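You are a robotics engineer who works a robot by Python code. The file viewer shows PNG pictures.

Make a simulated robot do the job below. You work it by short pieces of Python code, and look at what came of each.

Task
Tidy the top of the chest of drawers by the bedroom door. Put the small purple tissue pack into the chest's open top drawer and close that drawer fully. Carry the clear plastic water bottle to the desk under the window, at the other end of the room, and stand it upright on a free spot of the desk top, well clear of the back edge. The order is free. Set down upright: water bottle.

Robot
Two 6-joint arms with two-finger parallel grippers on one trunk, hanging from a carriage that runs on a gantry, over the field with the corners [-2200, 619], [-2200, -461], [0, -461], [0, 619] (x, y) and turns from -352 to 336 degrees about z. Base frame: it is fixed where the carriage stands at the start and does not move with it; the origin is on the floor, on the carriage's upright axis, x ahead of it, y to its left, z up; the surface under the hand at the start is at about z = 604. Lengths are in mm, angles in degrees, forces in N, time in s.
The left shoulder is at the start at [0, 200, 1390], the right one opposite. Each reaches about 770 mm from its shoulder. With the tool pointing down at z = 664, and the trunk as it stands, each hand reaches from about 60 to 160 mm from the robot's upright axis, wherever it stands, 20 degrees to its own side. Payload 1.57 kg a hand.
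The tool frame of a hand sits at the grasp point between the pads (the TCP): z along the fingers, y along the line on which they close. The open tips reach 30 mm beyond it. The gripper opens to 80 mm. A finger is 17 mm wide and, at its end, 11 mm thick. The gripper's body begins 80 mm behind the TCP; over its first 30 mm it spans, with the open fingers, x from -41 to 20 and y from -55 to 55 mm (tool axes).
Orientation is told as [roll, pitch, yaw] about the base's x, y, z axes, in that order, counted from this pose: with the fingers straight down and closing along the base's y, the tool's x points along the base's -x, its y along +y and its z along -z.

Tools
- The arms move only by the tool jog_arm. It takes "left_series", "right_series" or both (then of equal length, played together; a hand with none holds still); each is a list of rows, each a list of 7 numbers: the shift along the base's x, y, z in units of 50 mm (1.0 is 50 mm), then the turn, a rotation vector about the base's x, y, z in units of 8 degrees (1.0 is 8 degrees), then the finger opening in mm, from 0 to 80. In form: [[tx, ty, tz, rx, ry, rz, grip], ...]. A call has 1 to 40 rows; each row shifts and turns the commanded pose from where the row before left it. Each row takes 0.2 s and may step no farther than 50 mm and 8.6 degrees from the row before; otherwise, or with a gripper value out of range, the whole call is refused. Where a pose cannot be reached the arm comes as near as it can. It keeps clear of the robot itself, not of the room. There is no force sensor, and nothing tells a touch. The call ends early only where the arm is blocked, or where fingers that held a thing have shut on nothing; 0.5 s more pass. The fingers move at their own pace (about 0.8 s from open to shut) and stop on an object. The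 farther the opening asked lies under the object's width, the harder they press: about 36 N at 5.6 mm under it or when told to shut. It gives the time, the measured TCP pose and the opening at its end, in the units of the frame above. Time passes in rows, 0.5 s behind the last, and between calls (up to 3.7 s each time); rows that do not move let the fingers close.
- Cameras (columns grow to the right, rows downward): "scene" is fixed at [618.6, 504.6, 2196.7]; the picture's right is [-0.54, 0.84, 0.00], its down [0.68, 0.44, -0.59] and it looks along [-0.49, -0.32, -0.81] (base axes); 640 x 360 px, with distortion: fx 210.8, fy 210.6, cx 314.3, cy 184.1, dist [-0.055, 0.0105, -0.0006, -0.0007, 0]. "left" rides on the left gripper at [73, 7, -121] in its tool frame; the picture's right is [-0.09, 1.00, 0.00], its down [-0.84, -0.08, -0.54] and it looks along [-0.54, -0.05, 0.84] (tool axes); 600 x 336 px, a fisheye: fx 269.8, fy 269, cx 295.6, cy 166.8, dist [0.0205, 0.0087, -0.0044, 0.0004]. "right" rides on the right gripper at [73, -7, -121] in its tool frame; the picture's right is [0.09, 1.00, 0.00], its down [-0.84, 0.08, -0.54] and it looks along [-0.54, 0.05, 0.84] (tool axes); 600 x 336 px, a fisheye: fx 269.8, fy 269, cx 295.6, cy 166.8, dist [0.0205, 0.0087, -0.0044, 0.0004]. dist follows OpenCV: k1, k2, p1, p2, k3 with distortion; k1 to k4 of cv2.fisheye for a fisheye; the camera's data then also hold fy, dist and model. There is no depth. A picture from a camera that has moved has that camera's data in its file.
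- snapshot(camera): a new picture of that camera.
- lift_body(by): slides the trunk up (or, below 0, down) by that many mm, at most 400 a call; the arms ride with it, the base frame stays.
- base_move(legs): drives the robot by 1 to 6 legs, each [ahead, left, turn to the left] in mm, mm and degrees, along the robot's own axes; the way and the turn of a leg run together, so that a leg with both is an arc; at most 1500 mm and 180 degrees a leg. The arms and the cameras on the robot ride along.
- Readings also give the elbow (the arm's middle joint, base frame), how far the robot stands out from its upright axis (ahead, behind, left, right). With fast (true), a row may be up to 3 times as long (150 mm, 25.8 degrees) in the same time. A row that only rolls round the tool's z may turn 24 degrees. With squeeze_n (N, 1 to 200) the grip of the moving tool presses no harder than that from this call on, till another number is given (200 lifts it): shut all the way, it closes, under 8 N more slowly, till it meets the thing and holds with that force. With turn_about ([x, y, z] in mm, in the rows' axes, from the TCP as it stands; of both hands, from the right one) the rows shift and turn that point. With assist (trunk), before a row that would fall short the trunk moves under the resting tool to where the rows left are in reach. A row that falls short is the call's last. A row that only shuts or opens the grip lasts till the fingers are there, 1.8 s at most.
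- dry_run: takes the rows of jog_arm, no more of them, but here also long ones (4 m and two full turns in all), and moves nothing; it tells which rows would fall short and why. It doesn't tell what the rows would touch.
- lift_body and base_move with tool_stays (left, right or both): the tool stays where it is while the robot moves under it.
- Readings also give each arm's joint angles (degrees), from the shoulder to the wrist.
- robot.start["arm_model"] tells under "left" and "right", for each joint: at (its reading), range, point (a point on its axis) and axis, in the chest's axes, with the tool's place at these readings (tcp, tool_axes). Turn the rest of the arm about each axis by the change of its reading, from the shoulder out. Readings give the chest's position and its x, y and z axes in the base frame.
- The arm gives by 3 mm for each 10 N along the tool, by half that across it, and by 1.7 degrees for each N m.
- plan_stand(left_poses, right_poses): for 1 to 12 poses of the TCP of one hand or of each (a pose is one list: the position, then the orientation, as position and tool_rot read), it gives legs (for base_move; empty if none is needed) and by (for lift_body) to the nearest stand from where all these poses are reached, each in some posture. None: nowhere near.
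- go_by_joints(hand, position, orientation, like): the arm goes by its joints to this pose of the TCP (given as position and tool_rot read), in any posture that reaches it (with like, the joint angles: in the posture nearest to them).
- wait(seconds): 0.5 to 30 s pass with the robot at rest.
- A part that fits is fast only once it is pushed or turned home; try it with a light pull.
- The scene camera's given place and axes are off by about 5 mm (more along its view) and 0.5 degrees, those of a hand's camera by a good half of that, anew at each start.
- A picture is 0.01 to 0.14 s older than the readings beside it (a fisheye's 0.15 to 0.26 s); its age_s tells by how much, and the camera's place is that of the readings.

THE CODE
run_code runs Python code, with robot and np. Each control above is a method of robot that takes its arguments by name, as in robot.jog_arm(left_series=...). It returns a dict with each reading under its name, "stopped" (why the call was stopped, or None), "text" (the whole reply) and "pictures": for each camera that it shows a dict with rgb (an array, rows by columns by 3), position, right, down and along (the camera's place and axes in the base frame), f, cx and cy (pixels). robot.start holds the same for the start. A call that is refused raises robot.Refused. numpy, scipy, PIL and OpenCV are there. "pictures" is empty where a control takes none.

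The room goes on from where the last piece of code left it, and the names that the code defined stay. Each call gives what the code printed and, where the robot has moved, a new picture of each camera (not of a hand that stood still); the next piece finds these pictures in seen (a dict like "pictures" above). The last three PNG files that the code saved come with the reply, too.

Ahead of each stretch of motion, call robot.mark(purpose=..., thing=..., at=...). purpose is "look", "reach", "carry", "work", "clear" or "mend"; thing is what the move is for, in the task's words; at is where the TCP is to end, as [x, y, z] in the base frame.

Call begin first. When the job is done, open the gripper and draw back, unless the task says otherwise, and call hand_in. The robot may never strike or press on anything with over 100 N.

Request:
begin()

```text
The code runs in /workdir/runs/start0.
time_s: 0.0
left_position: [520.6, 199.1, 1040.3]
left_tool_rot: [0.0, -57.4, 0.0]
left_opening: 80.2
left_joint angles: [0.0, 12.9, 0.0, 99.7, 0.0, -55.0, 0.0]
left_elbow: [100.2, 202.7, 1101.4]
right_position: [321.6, -199.9, 1041.3]
right_tool_rot: [0.0, -57.6, 0.0]
right_opening: 80.1
right_joint angles: [0.0, -25.4, 0.0, 137.9, 0.0, -55.0, 0.0]
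right_elbow: [-99.7, -199.8, 1103.1]
trunk travel left (down, up): [-549.0, 87.0]
robot x, y, heading: [2.2, -2.1, 0.2]
stands out: [550.0, 158.0, 263.0, 263.0]
chest position: [0.7, 0.1, 1389.5]
chest axes: [[1.0, 0.0, 0.0], [0.0, 1.0, 0.0], [0.0, 0.0, 1.0]]
at 0 s; pictures: scene, right, left
```

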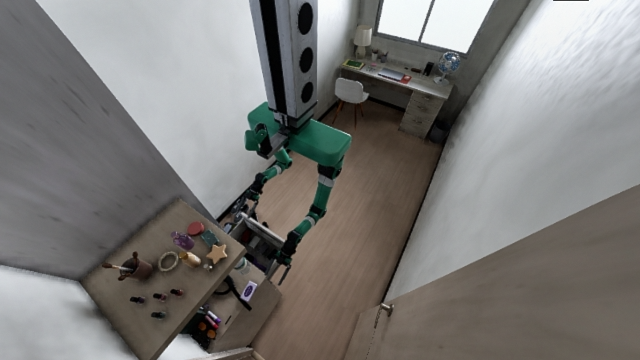

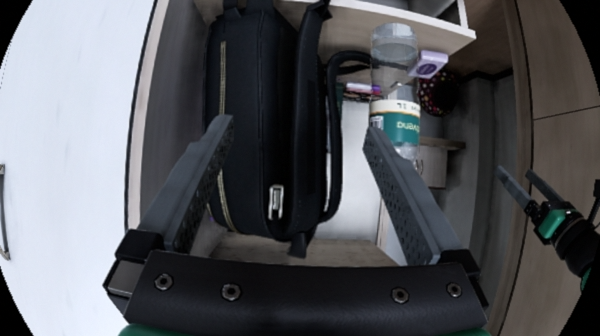

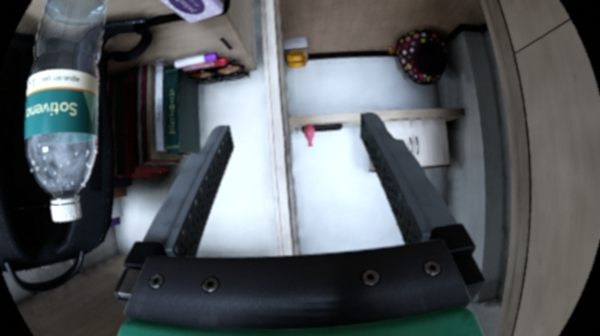

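```python
from PIL import Image
import cv2, json
s=robot.start
print(s.keys())
print(s['arm_model'])
for k,p in s['pictures'].items():
    print(k,{a:b for a,b in p.items() if a!='rgb'})
P=s['pictures']
Image.fromarray(P['scene']['rgb']).resize((1920,1080),Image.LANCZOS).save('scene.png')
Image.fromarray(P['left']['rgb']).rotate(180).resize((1800,1008),Image.LANCZOS).save('left.png')
Image.fromarray(P['right']['rgb']).rotate(180).resize((1800,1008),Image.LANCZOS).save('right.png')
```

```text
dict_keys(['stopped', 'text', 'time_s', 'left_position', 'left_tool_rot', 'left_opening', 'left_joint angles', 'left_elbow', 'right_position', 'right_tool_rot', 'right_opening', 'right_joint angles', 'right_elbow', 'trunk travel left (down, up)', 'robot x, y, heading', 'stands out', 'chest position', 'chest axes', 'pictures', 'arm_model'])
{'left': {'at': [0.0, 12.85, 0.0, 99.65, 0.0, -55.0, -0.01], 'range': [[-107.0, 107.0], [-66.0, 124.0], [0.0, 0.0], [2.0, 147.0], [-164.0, 164.0], [-55.0, 115.0], [-172.0, 172.0]], 'point': [[0.0, 199.6, 95.2], [0.0, 199.6, 0.0], [20.2, 199.6, -88.6], [99.9, 199.6, -287.9], [182.2, 199.6, -289.9], [329.9, 199.6, -228.8], [389.0, 199.6, -266.4]], 'axis': [[0.0, 0.0, 1.0], [0.0, -1.0, 0.0], [0.0, 0.0, 0.0], [0.0, -1.0, 0.0], [-0.9239, 0.0, -0.3827], [0.0, -1.0, 0.0], [-0.8434, 0.0, 0.5373]], 'slides': [False, False, False, False, False, False, False], 'tcp': [519.7, 199.6, -349.7], 'tool_axes': [[-0.5373, 0.0002, -0.8434], [0.0001, 1.0, 0.0002], [0.8434, 0.0, -0.5373]]}, 'right': {'at': [0.0, -25.35, 0.0, 137.9, 0.0, -55.0, 0.0], 'range': [[-107.0, 107.0], [-66.0, 124.0], [0.0, 0.0], [2.0, 147.0], [-164.0, 164.0], [-55.0, 115.0], [-172.0, 172.0]], 'point': [[0.0, -199.6, 95.2], [0.0, -199.6, 0.0], [-38.9, -199.6, -82.1], [-99.5, -199.6, -288.0], [-17.2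, -199.6, -290.0], [130.5, -199.6, -228.7], [189.5, -199.6, -266.3]], 'axis': [[0.0, 0.0, -1.0], [0.0, -1.0, 0.0], [0.0, 0.0, 0.0], [0.0, -1.0, 0.0], [0.9236, 0.0, 0.3834], [0.0, -1.0, 0.0], [0.8438, -0.0001, -0.5366]], 'slides': [False, False, False, False, False, False, False], 'tcp': [320.3, -199.6, -349.5], 'tool_axes': [[-0.5366, 0.0, -0.8438], [0.0, 1.0, 0.0], [0.8438, -0.0001, -0.5366]]}}
scene {'position': array([ 618.6,  504.6, 2196.7]), 'right': array([-0.5426,  0.84  ,  0.    ]), 'down': array([ 0.6807,  0.4397, -0.586 ]), 'along': array([-0.4922, -0.3179, -0.8103]), 'f': 210.8, 'cx': 314.3, 'cy': 184.1, 'fy': 210.6, 'dist': array([-0.055 ,  0.0105, -0.0006, -0.0007,  0.    ]), 'model': 'radial', 'age_s': 0.072}
right {'position': array([ 177. , -207.4, 1044.4]), 'right': array([-0.0503,  0.9957, -0.0777]), 'down': array([-0.0077,  0.0773,  0.997 ]), 'along': array([0.9987, 0.0507, 0.0038]), 'f': 269.8, 'cx': 295.6, 'cy': 166.8, 'fy': 269.0, 'dist': array([ 0.0205,  0.0087, -0.0044,  0.0004]), 'model': 'fisheye', 'age_s': 0.173}
left {'position': array([ 379.2,  205.9, 1043.7]), 'right': array([0.0499, 0.9958, 0.0766]), 'down': array([-0.0064, -0.0763,  0.9971]), 'along': array([ 0.9987, -0.0502,  0.0026]), 'f': 269.8, 'cx': 295.6, 'cy': 166.8, 'fy': 269.0, 'dist': array([ 0.0205,  0.0087, -0.0044,  0.0004]), 'model': 'fisheye', 'age_s': 0.176}
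at 0 s; pictures: scene.png, left.png, right.png
```

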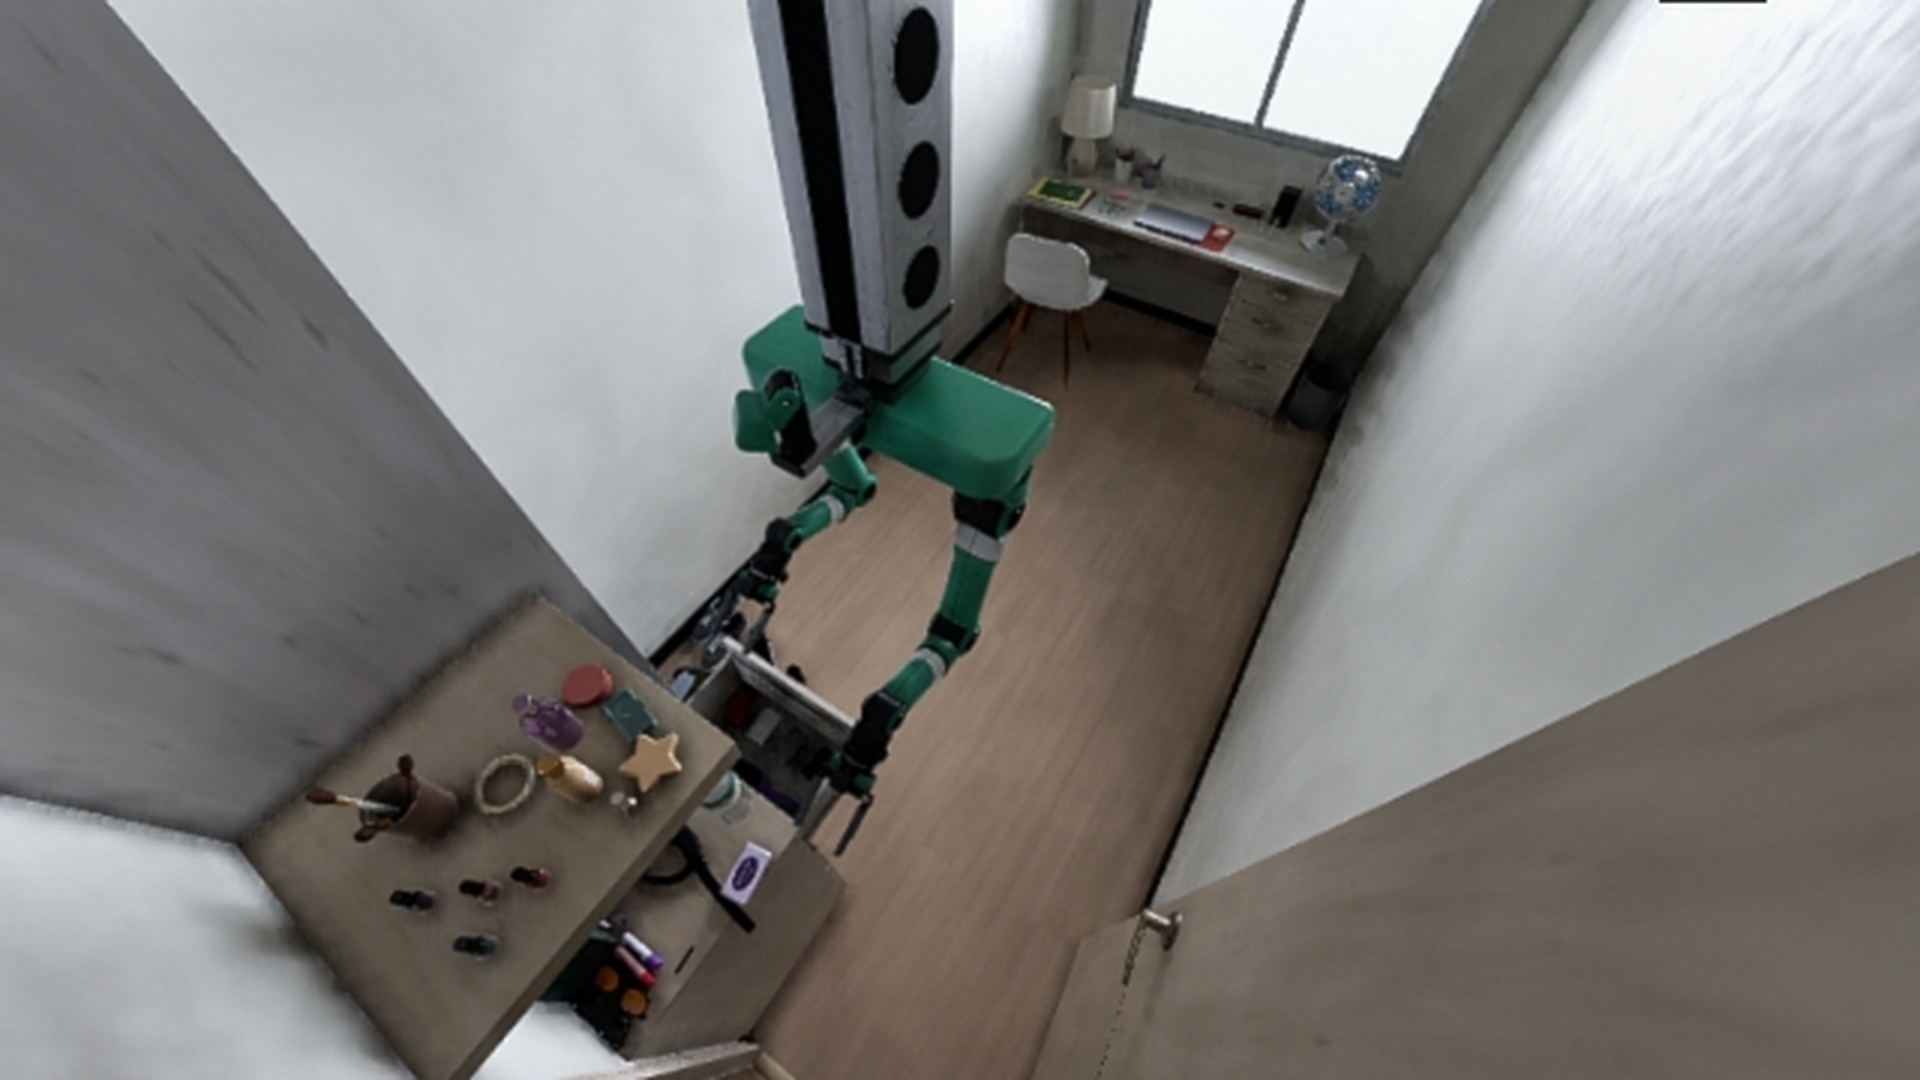

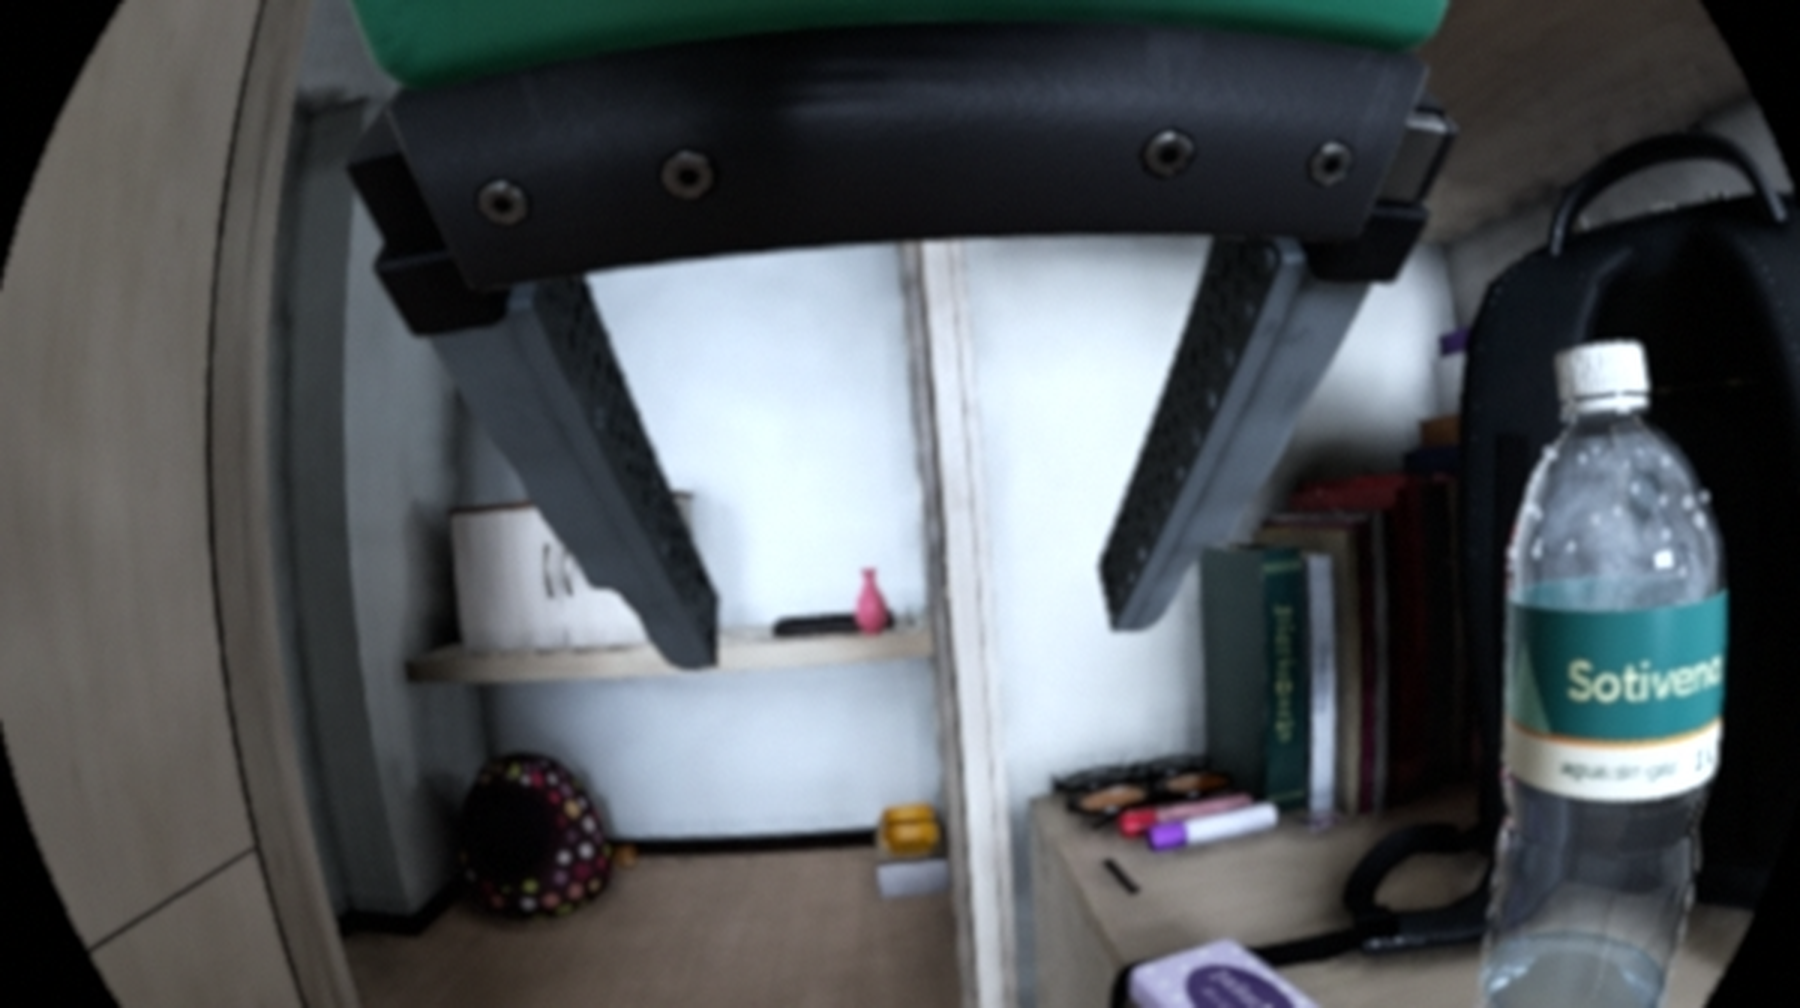

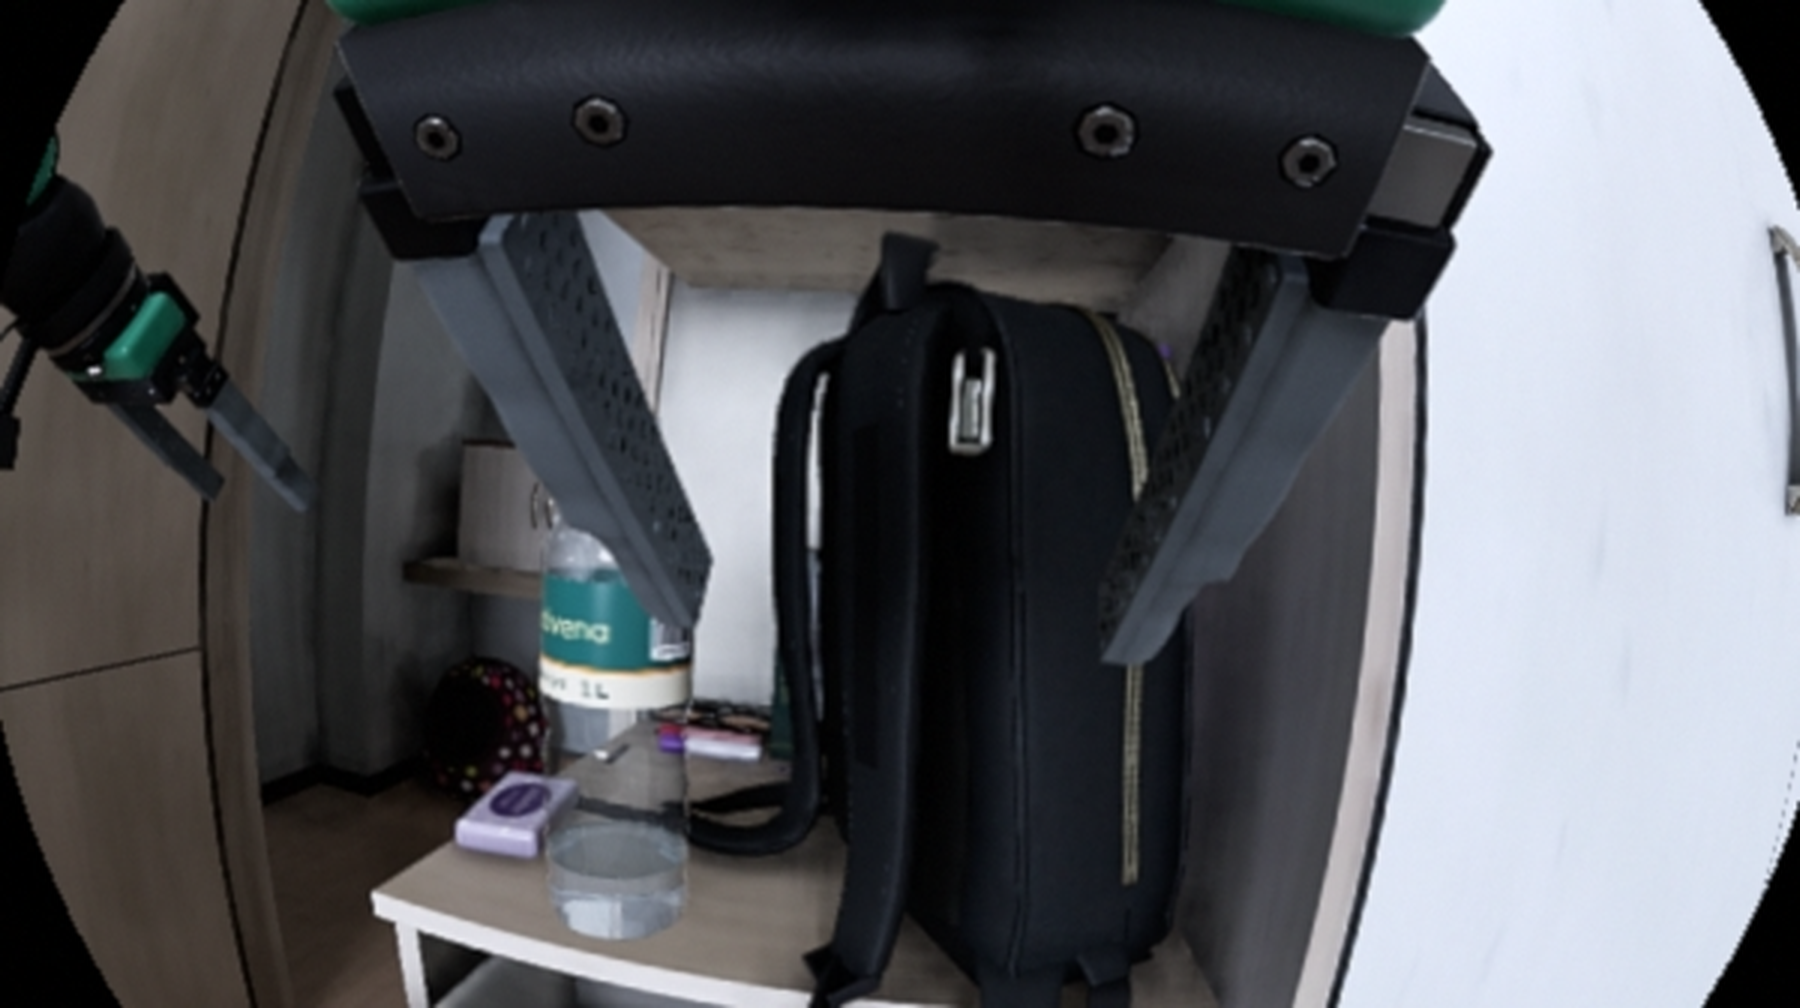

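```python
from scipy.spatial.transform import Rotation as Rot
def Kof(p): return np.array([[p['f'],0,p['cx']],[0,p['fy'],p['cy']],[0,0,1.]])
def Rof(p): return np.array([p['right'],p['down'],p['along']],float)
def ray(p,u,v):
    pt=np.array([[[u,v]]],float)
    if p['model']=='fisheye':
        x=(u-p['cx'])/p['f']; y=(v-p['cy'])/p['fy']; td=np.hypot(x,y); k=p['dist']; t=td
        for _ in range(30):
            f=t*(1+k[0]*t**2+k[1]*t**4+k[2]*t**6+k[3]*t**8)-td
            t-=f/(1+3*k[0]*t**2+5*k[1]*t**4+7*k[2]*t**6+9*k[3]*t**8)
        d=np.array([np.sin(t)*x/max(td,1e-9),np.sin(t)*y/max(td,1e-9),np.cos(t)])
    else:
        q=cv2.undistortPointsIter(pt,Kof(p),np.array(p['dist'],float),None,None,(3,100,1e-9))[0,0]
        d=np.array([q[0],q[1],1.]); d/=np.linalg.norm(d)
    d=Rof(p).T@d
    return np.array(p['position'],float), d/np.linalg.norm(d)
def proj(p,X):
    X=np.atleast_2d(np.array(X,float)); c=(X-p['position'])@Rof(p).T
    if p['model']=='fisheye':
        r=np.hypot(c[:,0],c[:,1]); t=np.arctan2(r,c[:,2]); k=p['dist']
        td=t*(1+k[0]*t**2+k[1]*t**4+k[2]*t**6+k[3]*t**8)
        return np.c_[p['cx']+p['f']*td*c[:,0]/np.maximum(r,1e-9),p['cy']+p['fy']*td*c[:,1]/np.maximum(r,1e-9)]
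    return cv2.projectPoints(c.reshape(-1,1,3),np.zeros(3),np.zeros(3),Kof(p),np.array(p['dist'],float))[0].reshape(-1,2)
def onz(p,u,v,z,ax=2):
    o,d=ray(p,u,v); return o+d*(z-o[ax])/d[ax]
def tri(*rs):
    A=np.zeros((3,3));b=np.zeros(3)
    for o,d in rs:
        M=np.eye(3)-np.outer(d,d);A+=M;b+=M@o
    X=np.linalg.solve(A,b)
    return X.round(1),[round(float(np.linalg.norm(np.cross(X-o,d))),1) for o,d in rs]
from PIL import ImageDraw
def zoom(p,box,name,s=8,gamma=1.0,pts=None,step=10,lines=None):
    x0,y0,x1,y1=box
    a=(255*(p['rgb']/255.)**gamma).astype(np.uint8)
    im=Image.fromarray(a).crop(box).resize(((x1-x0)*s,(y1-y0)*s),Image.BICUBIC)
    d=ImageDraw.Draw(im)
    for x in range((x0//step+1)*step,x1,step):
        X=(x-x0+.5)*s; d.line([X,0,X,8],fill='yellow'); d.text((X-8,9),str(x),fill='yellow')
        for y in range((y0//step+1)*step,y1,step):
            Y=(y-y0+.5)*s; d.ellipse([X-1,Y-1,X+1,Y+1],fill='yellow')
    for y in range((y0//step+1)*step,y1,step):
        Y=(y-y0+.5)*s; d.line([0,Y,8,Y],fill='yellow'); d.text((10,Y-5),str(y),fill='yellow')
    if pts is not None:
        for u,v in proj(p,pts):
            X=(u-x0+.5)*s;Y=(v-y0+.5)*s; d.ellipse([X-3,Y-3,X+3,Y+3],outline='red')
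    if lines is not None:
        for L in lines:
            L=np.array(L,float)
            Q=np.vstack([np.linspace(L[i],L[i+1],15) for i in range(len(L)-1)])
            uv=proj(p,Q); d.line([((u-x0+.5)*s,(v-y0+.5)*s) for u,v in uv],fill='red')
    im.save(name)
np.set_printoptions(suppress=True,precision=2,linewidth=150)
P0=P
zoom(P['scene'],(190,190,320,345),'a.png',s=8,gamma=.7)
zoom(P['right'],(330,0,500,190),'b.png',s=7,gamma=.8)
zoom(P['left'],(0,0,280,240),'c.png',s=5,gamma=.8)
```

```text
at 0 s; pictures: a.png, b.png, c.png
```

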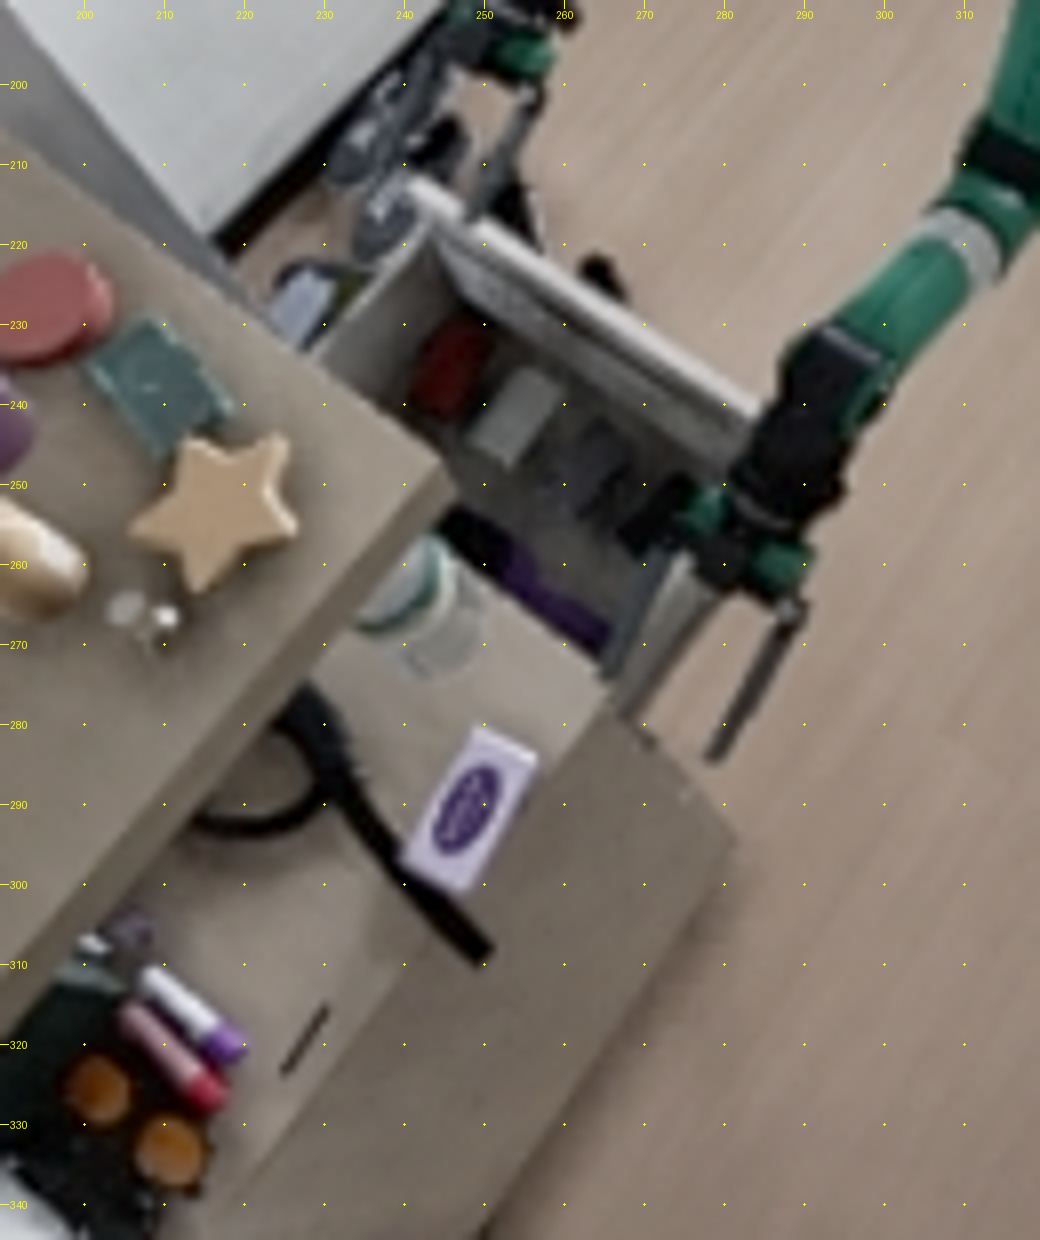

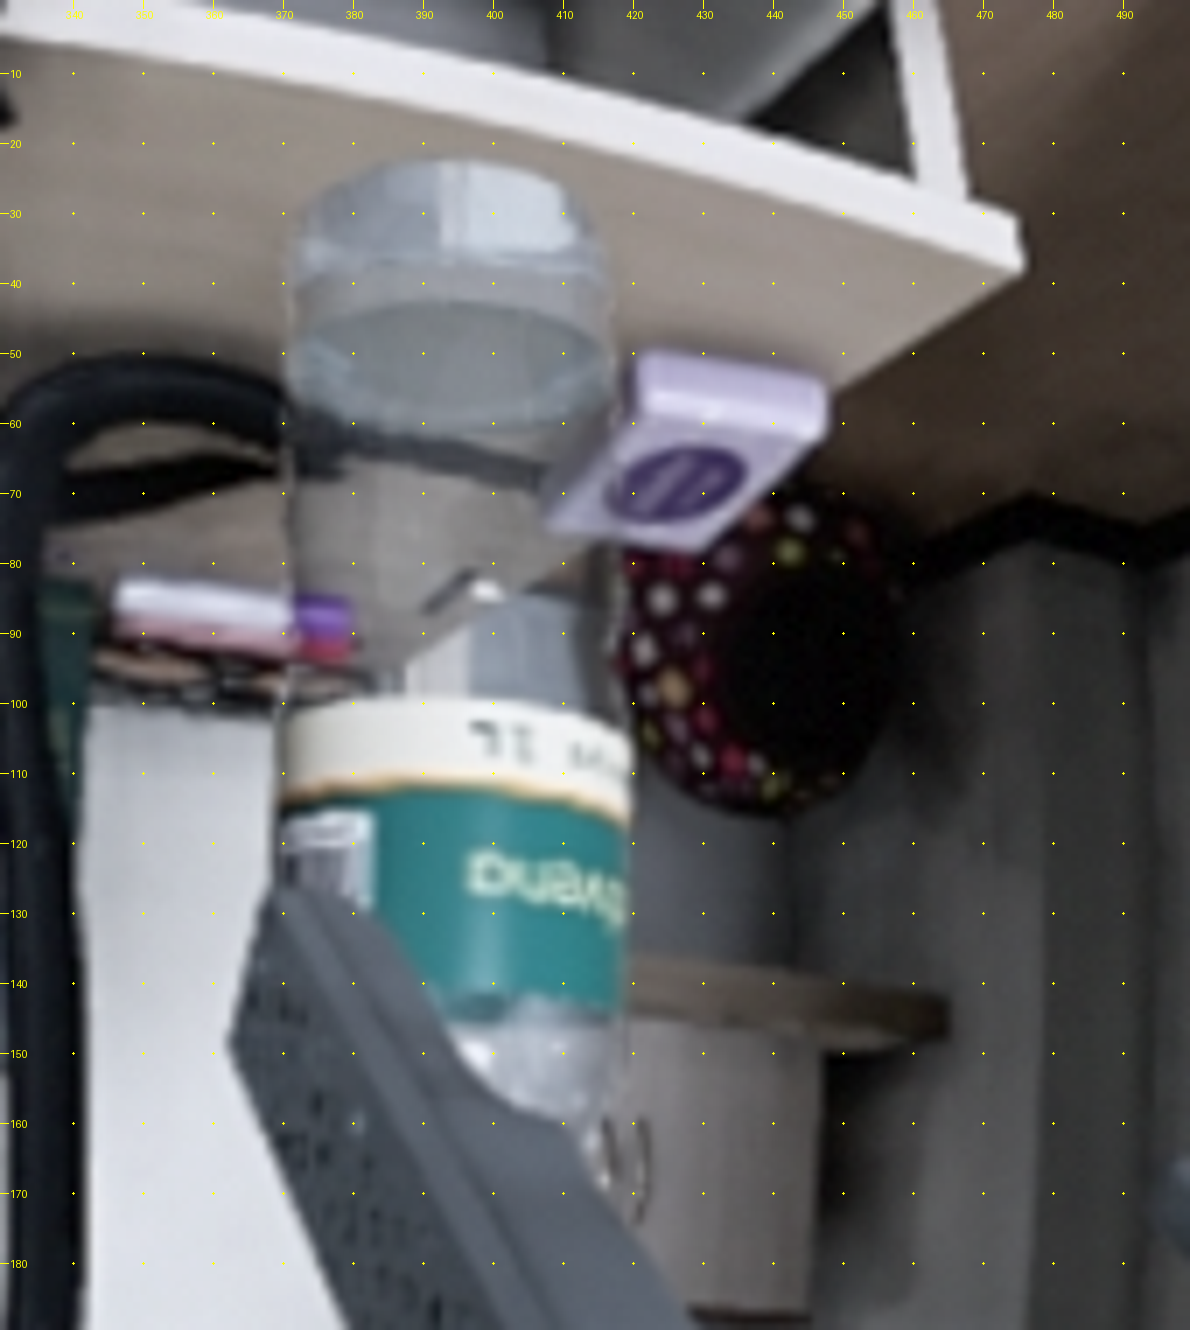

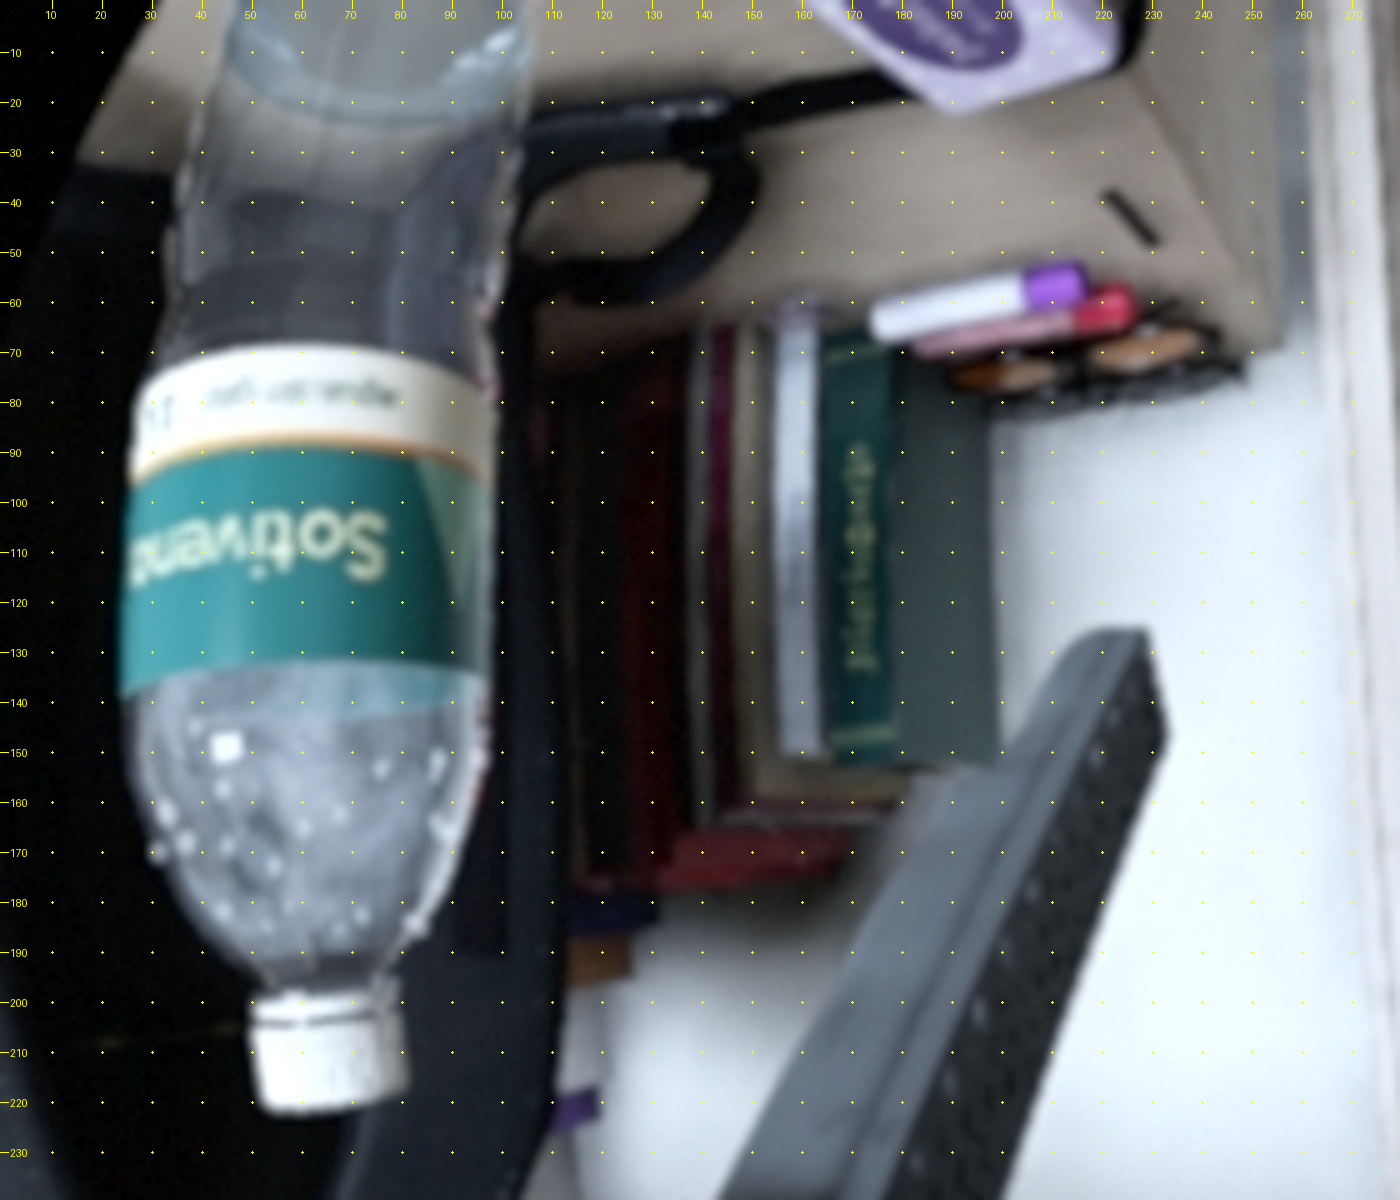

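```python
S,L,R=P['scene'],P['left'],P['right']
print('pack far-left',tri(ray(S,247.5,301),ray(R,429,78),ray(L,222,12)))
print('pack far-right',tri(ray(S,239.5,297),ray(R,407.5,75),ray(L,190,22)))
print('pack near-left',tri(ray(S,256.5,284),ray(R,447,62)))
print('pack near-right',tri(ray(S,249.5,280),ray(R,421,57.5)))
print('oval',tri(ray(S,247.8,290.8),ray(R,426,68.7)))
print('chest corner',tri(ray(S,266,275),ray(R,476,38)))
print('marker purple',tri(ray(S,218,320),ray(R,376,87),ray(L,210,57)))
print('pin',tri(ray(S,230.5,315.3),ray(R,397,81),ray(L,221,38)),tri(ray(S,225,324),ray(R,390,87),ray(L,231,48)))
print('label a',tri(ray(R,400,124.5),ray(L,28,113)))
# bottle axis
def az(p,u,v):
    o,d=ray(p,u,v); return np.arctan2(d[1],d[0])
def axis2(obs):
    A=[];b=[];hs=[]
    for p,e1,e2 in obs:
        a1,a2=az(p,*e1),az(p,*e2); a=(a1+a2)/2; n=np.array([-np.sin(a),np.cos(a)])
        A.append(n); b.append(n@p['position'][:2]); hs.append(abs(a1-a2)/2)
    c=np.linalg.lstsq(np.array(A),np.array(b),rcond=None)[0]
    return c,[2*np.linalg.norm(c-o[0]['position'][:2])*np.sin(h) for o,h in zip(obs,hs)]
c,dd=axis2([(R,(369.2,110),(419.6,113)),(L,(24,120),(98,120))]);print(c,dd)
def prof(p,e1,e2,c):
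    D=np.linalg.norm(c-p['position'][:2]); a1,a2=az(p,*e1),az(p,*e2)
    zs=[]
    for e in (e1,e2):
        o,d=ray(p,*e); zs.append(o[2]+d[2]/np.hypot(d[0],d[1])*D*np.cos(abs(a1-a2)/2))
    return np.round(zs,1),round(2*D*np.sin(abs(a1-a2)/2),1)
for e1,e2 in [((52,221),(81,218)),((49.5,203),(79.5,200)),((52,197),(76,194)),((37,180),(87,176)),((28,160),(95,156)),((24,139),(97,135)),((27.5,79),(98,76)),((33,62),(98,62)),((33,48),(101,48)),((37,28),(104,28)),((44,5),(106,5))]:
    print(prof(L,e1,e2,c))
for e1,e2 in [((370.5,38),(416.5,40)),((370,55),(417.5,55)),((369.5,70),(418,70)),((371,88),(417.5,88)),((369.2,104),(419.5,105))]:
    print(prof(R,e1,e2,c))
zoom(P['right'],(100,0,400,290),'b.png',s=4,gamma=.5)
zoom(P['scene'],(320,10,480,160),'a.png',s=8,gamma=.7)
```

```text
pack far-left (array([701.5, 101.1, 823.6]), [5.0, 1.7, 3.6])
pack far-right (array([711.2,  48.6, 823.4]), [6.5, 3.4, 3.6])
pack near-left (array([600.4,  81.6, 826.5]), [3.6, 3.6])
pack near-right (array([607.8,  29.2, 825.8]), [2.2, 2.2])
oval (array([657.4,  64.7, 825.3]), [5.1, 5.1])
chest corner (array([524.4,  91.9, 806.1]), [6.9, 6.9])
marker purple (array([867.1,  26. , 812.5]), [6.1, 5.0, 1.3])
pin (array([811.6,  66. , 804.8]), [6.3, 3.9, 2.7]) (array([861.7,  69.7, 804.8]), [4.7, 1.7, 4.3])
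label a (array([533.6, -45.4, 974.6]), [0.8, 0.8])
[572.68 -38.12] [np.float64(80.98666212419984), np.float64(81.8739938587872)]
(array([1079.3, 1079.8]), np.float64(32.0))
(array([1061.3, 1061.2]), np.float64(33.0))
(array([1055.6, 1054.8]), np.float64(26.4))
(array([1037.8, 1037.3]), np.float64(54.7))
(array([1018.1, 1017.2]), np.float64(73.3))
(array([997.7, 995.2]), np.float64(80.2))
(array([937.3, 930. ]), np.float64(79.6))
(array([918.5, 913.3]), np.float64(74.6))
(array([903.1, 896. ]), np.float64(78.9))
(array([879.5, 869.9]), np.float64(79.3))
(array([849.7, 837.6]), np.float64(75.3))
(array([817.6, 820.5]), np.float64(78.5))
(array([850.4, 848.6]), np.float64(79.7))
(array([877.8, 875.5]), np.float64(80.2))
(array([909.2, 906.4]), np.float64(75.8))
(array([936.4, 934.4]), np.float64(81.1))
at 0 s; pictures: b.png, a.png
```

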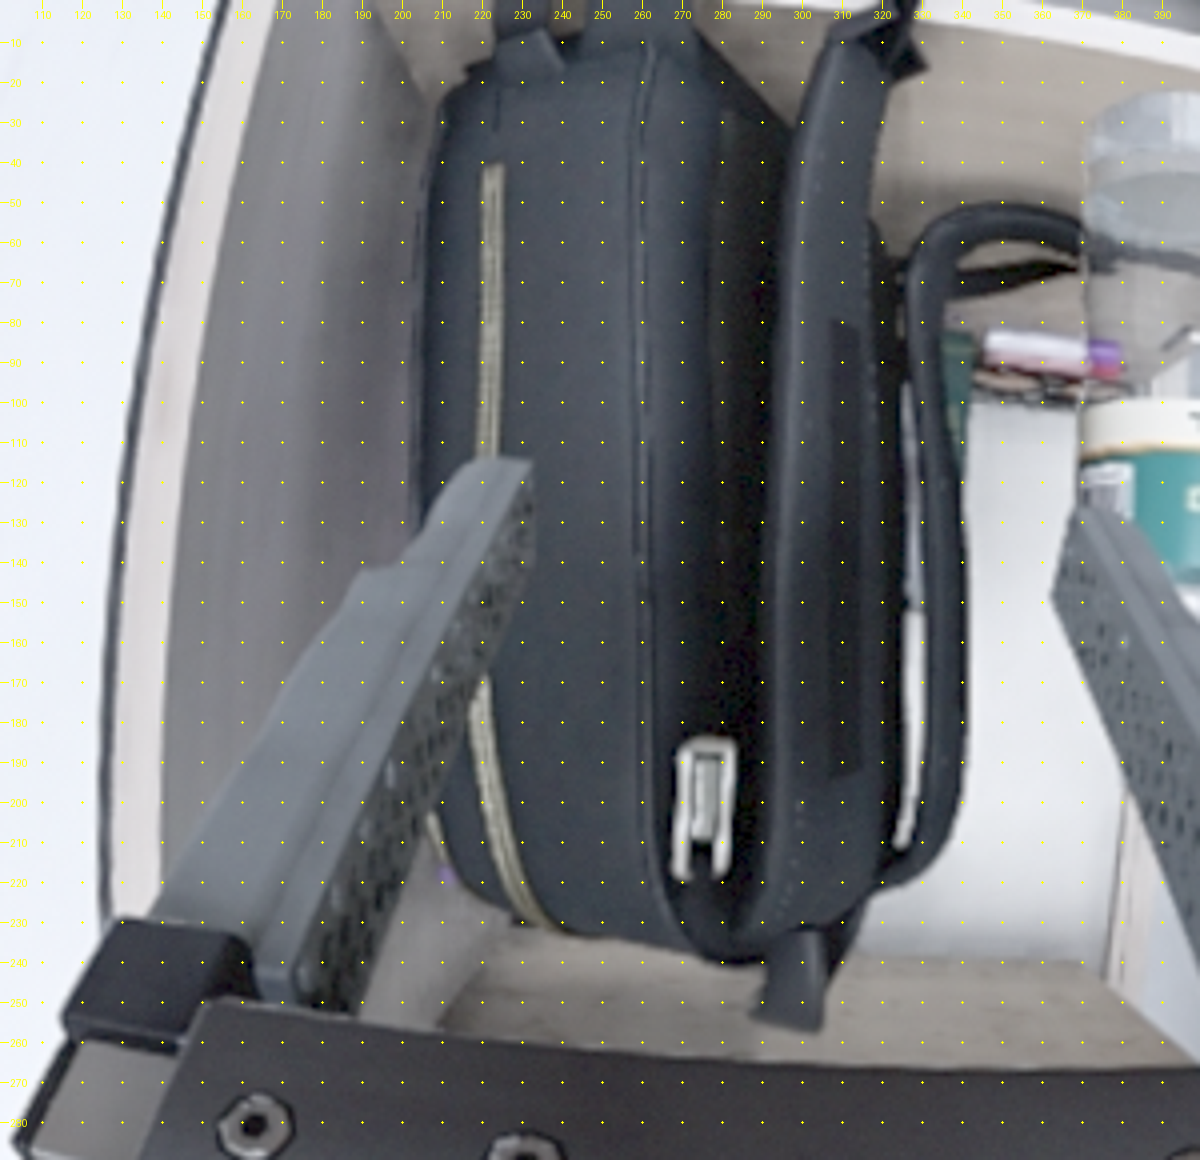

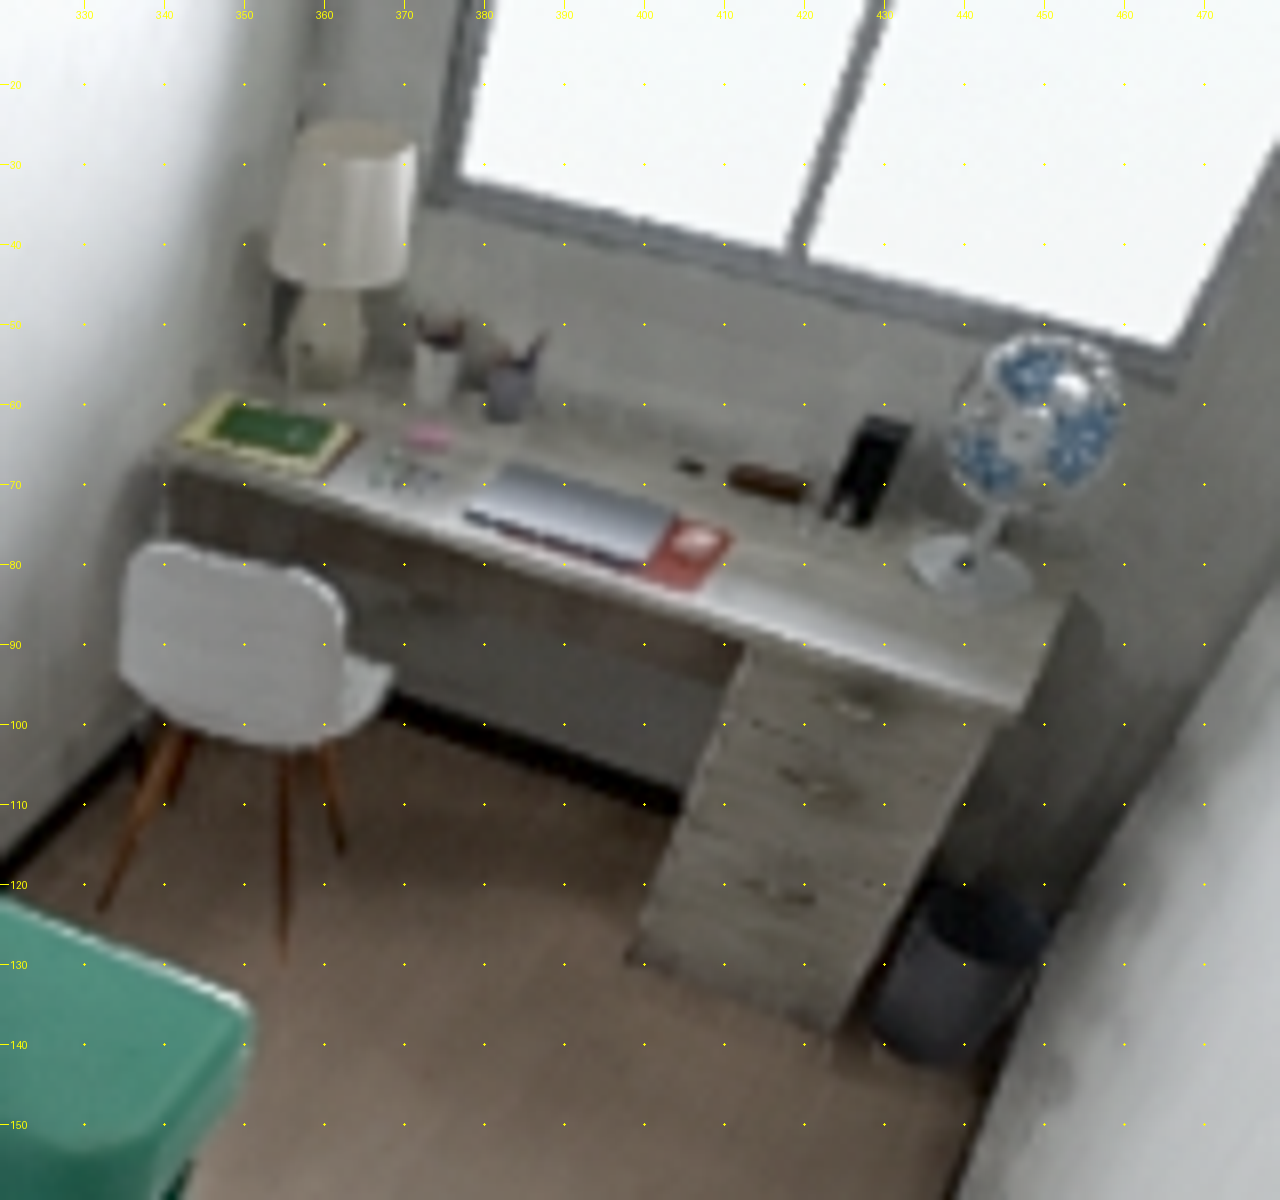

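```python
from scipy.optimize import least_squares
def adj(p,x):
    q=dict(p); Rm=Rot.from_rotvec(np.radians(x[:3])).as_matrix()
    for k in('right','down','along'): q[k]=Rm@p[k]
    q['position']=p['position']+x[3:6]; return q
obs=[{'S':(247.5,301),'R':(429,78),'L':(222,12)},{'S':(239.5,297),'R':(407.5,75),'L':(190,22)},{'S':(256.5,284),'R':(447,62)},{'S':(247.8,290.8),'R':(426,68.7)},{'S':(266,275),'R':(476,38)},{'S':(218,320),'R':(376,87),'L':(210,57)},{'S':(230.5,315.3),'R':(397,81),'L':(221,38)},{'S':(225,324),'R':(390,87),'L':(231,48)},{'R':(400,124.5),'L':(28,113)}]
R0=np.diag([-1.,1,-1])
def toolR(rpy): return Rot.from_euler('xyz',rpy,degrees=True).as_matrix()@R0
Rl=toolR(s['left_tool_rot']); tipL=np.array(s['left_position'])+Rl@np.array([0,45,30])
print(tipL,proj(S,tipL))
def res(x):
    C={'S':adj(S,x[:6]),'R':adj(R,x[6:12]),'L':adj(L,x[12:18])}
    r=list(x[:3]/.5)+list(x[3:6]/5)+list(x[6:9]/.3)+list(x[9:12]/3)+list(x[12:15]/.3)+list(x[15:18]/3)
    for i,o in enumerate(obs):
        X=x[18+3*i:21+3*i]
        for k,uv in o.items(): r+=list((proj(C[k],X)[0]-uv)/(.5 if k=='S' else .8))
    r+=list((proj(C['S'],tipL)[0]-(278.5,284.5))/.6)
    return r
C0={'S':S,'R':R,'L':L}
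x0=np.r_[np.zeros(18),np.concatenate([tri(*[ray(C0[k],*uv) for k,uv in o.items()])[0] for o in obs])]
sol=least_squares(res,x0); print(sol.x[:18].reshape(3,6),sol.cost); print(sol.x[18:].reshape(-1,3))
xS=sol.x[:6]; S2=adj(S,xS); R2=adj(R,sol.x[6:12]); L2=adj(L,sol.x[12:18])
print('chest front edge',[onz(R2,*uv,800) for uv in [(476,38),(400,17),(340,6)]])
print('chest top underside', onz(R2,474.5,31,528,0))
print('chest floor corner',onz(S2,281.5,294,0))
for z in (760,780):
  print('drawer front top',z,[onz(S2,*uv,z) for uv in [(241,211.3),(284.5,240.5),(240,213),(283,242.5)]])
for z in (720,740,760):
  print('drawer sides',z,[onz(S2,*uv,z) for uv in [(243.5,217.5),(229,233),(274.5,260),(266,273),(279,264),(268,279)]])
print('floor corner',onz(S2,247,227,604))
for n,uv in dict(red=(246,235),grey=(254,241),dk=(264,248),blk=(272,254),purple=(260,266),purple2=(254,261),blk2=(248,256),free=(262,258)).items(): print(n,onz(S2,*uv,630))
print('shelf far corner', onz(R2,377,240,1020,0), 'shelf corner',[onz(S2,245,247,z) for z in (1300,1350,1400)])
print('desk foot',onz(S2,398,129.5,0),onz(S2,423.5,138.5,0),onz(S2,404,111.5,0))
for z in (720,750,780): print('desk',z,[onz(S2,*uv,z) for uv in [(446.5,97),(453.5,83),(340,66),(407,83),(411,76),(441,80),(425,75),(425,85)]])
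```

```text
[ 545.87  244.1  1024.14] [[279.39 285.66]]
[[ 0.34 -0.03 -0.31  0.83  0.74 -0.25]
 [-0.08  0.05 -0.    0.67 -0.86  0.83]
 [ 0.07 -0.14 -0.01  0.92 -0.5  -0.62]] 5.190057120019146
[[703.   103.8  822.11]
 [711.88  51.54 822.14]
 [602.64  86.35 823.42]
 [659.15  69.52 822.15]
 [525.67  99.29 801.75]
 [866.97  28.07 812.15]
 [812.14  68.42 803.86]
 [862.51  72.19 803.43]
 [534.84 -46.   974.52]]
chest front edge [array([527.09, 101.87, 800.  ]), array([529.68, -46.53, 800.  ]), array([ 530.7 , -143.03,  800.  ])]
chest top underside [528.   101.28 785.57]
chest floor corner [529.85  93.86   0.  ]
drawer front top 760 [array([ 270.65, -379.62,  760.  ]), array([274.39,  43.69, 760.  ]), array([ 285.7 , -375.72,  760.  ]), array([291.83,  43.68, 760.  ])]
drawer front top 780 [array([ 275.5, -367.3,  780. ]), array([279.2 ,  50.11, 780.  ]), array([ 290.34, -363.45,  780.  ]), array([296.39,  50.1 , 780.  ])]
drawer sides 720 [array([ 290.3 , -349.41,  720.  ]), array([ 444.57, -351.29,  720.  ]), array([414.5 ,  57.57, 720.  ]), array([513.3 ,  63.76, 720.  ]), array([419.05, 100.28, 720.  ]), array([535.55,  99.2 , 720.  ])]
drawer sides 740 [array([ 294.76, -337.83,  740.  ]), array([ 446.94, -339.68,  740.  ]), array([417.27,  63.63, 740.  ]), array([514.74,  69.74, 740.  ]), array([421.77, 105.76, 740.  ]), array([536.68, 104.7 , 740.  ])]
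drawer sides 760 [array([ 299.22, -326.25,  760.  ]), array([ 449.31, -328.08,  760.  ]), array([420.05,  69.7 , 760.  ]), array([516.18,  75.72, 760.  ]), array([424.48, 111.25, 760.  ]), array([537.82, 110.21, 760.  ])]
floor corner [ 312.32 -332.45  604.  ]
red [ 372.13 -278.69  630.  ]
grey [ 374.59 -193.01  630.  ]
dk [374.76 -92.5  630.  ]
blk [377.39 -12.97 630.  ]
purple [492.97 -30.66 630.  ]
purple2 [489.73 -90.91 630.  ]
blk2 [ 486.5  -152.78  630.  ]
free [440.83 -56.07 630.  ]
shelf far corner [1020.    126.79 1271.77] shelf corner [array([ 521.31,   91.01, 1300.  ]), array([ 526.78,  114.12, 1350.  ]), array([ 532.25,  137.23, 1400.  ])]
desk foot [-2350.38   215.82     0.  ] [-2369.76   625.86     0.  ] [-2879.13   144.72     0.  ]
desk 720 [array([-2360.01,   630.5 ,   720.  ]), array([-2792.93,   642.15,   720.  ]), array([-2306.42,  -899.86,   720.  ]), array([-2397.07,    92.29,   720.  ]), array([-2624.17,    80.85,   720.  ]), array([-2770.26,   473.47,   720.  ]), array([-2776.97,   243.22,   720.  ]), array([-2492.59,   316.  ,   720.  ])]
desk 750 [array([-2299.47,   627.96,   750.  ]), array([-2723.6 ,   639.37,   750.  ]), array([-2246.97,  -871.31,   750.  ]), array([-2335.78,   100.68,   750.  ]), array([-2558.26,    89.48,   750.  ]), array([-2701.39,   474.12,   750.  ]), array([-2707.96,   248.54,   750.  ]), array([-2429.35,   319.85,   750.  ])]
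desk 780 [array([-2238.93,   625.41,   780.  ]), array([-2654.26,   636.59,   780.  ]), array([-2187.52,  -842.76,   780.  ]), array([-2274.49,   109.07,   780.  ]), array([-2492.36,    98.1 ,   780.  ]), array([-2632.51,   474.76,   780.  ]), array([-2638.95,   253.87,   780.  ]), array([-2366.12,   323.7 ,   780.  ])]
at 0 s; pictures: none, as the robot has not moved
```

```python
def snap(cam,n=1):
    ps=[robot.snapshot(camera=cam)['pictures'][cam] for _ in range(n)]
    p=dict(ps[0]); p['rgb']=np.mean([q['rgb'].astype(float) for q in ps],0)
    return adj(p,xS) if cam=='scene' else p
def rect(p,xr,yr,z,name,sc=2,gamma=.5,step=50,gain=1):
    xs=np.arange(xr[1],xr[0],-1/sc); ys=np.arange(yr[1],yr[0],-1/sc)
    X,Y=np.meshgrid(xs,ys,indexing='ij')
    uv=proj(p,np.c_[X.ravel(),Y.ravel(),np.full(X.size,z)]).astype(np.float32)
    im=cv2.remap(p['rgb'].astype(np.float32),uv[:,0].reshape(X.shape),uv[:,1].reshape(X.shape),cv2.INTER_CUBIC)
    im=Image.fromarray((255*np.clip(gain*im/255,0,1)**gamma).astype(np.uint8)); d=ImageDraw.Draw(im)
    for x in range(int(np.ceil(xr[0]/step))*step,xr[1],step):
        d.text((2,(xr[1]-x)*sc-5),str(x),fill='yellow')
        for y in range(int(np.ceil(yr[0]/step))*step,yr[1],step):
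            a,b=(yr[1]-y)*sc,(xr[1]-x)*sc; d.ellipse([a-1,b-1,a+1,b+1],fill='yellow'); d.text((a-8,2),str(y),fill='yellow')
    im.save(name)
SA=snap('scene',8)
rect(SA,(150,580),(-450,150),625,'a.png',sc=2,gain=1.6,gamma=.6)
print('wardrobe edge',[onz(SA,*uv,-365,1) for uv in [(216,219),(100,78)]], onz(R2,127,160,-365,1))
print('door',onz(SA,386,307,1000),onz(SA,359,313,0))
print('walls',onz(SA,225,212,0),onz(SA,330,109,0),onz(SA,400,260,0),onz(SA,440,160,0))
print('chair',onz(SA,332,123,0),onz(SA,355,129,0),onz(SA,362,116,0),onz(SA,368,93,450),onz(SA,360,81,800))
zoom(SA,(190,90,370,260),'b.png',s=6,gamma=.7)
```

```text
wardrobe edge [array([ 448.53, -365.  ,  944.64]), array([ 452.11, -365.  , 1892.13])] [ 422.84 -365.   1052.44]
door [ 338.86  760.38 1000.  ] [279.78 782.27   0.  ]
walls [  196.95 -1001.03     0.  ] [-2219.63  -969.86     0.  ] [-378.51  933.22    0.  ] [-2048.26   954.49     0.  ]
chair [-1905.05  -751.04     0.  ] [-1976.07  -369.89     0.  ] [-2346.75  -418.11     0.  ] [-2309.45  -391.     450.  ] [-1927.27  -412.8    800.  ]
at 0 s; pictures: a.png, b.png
```

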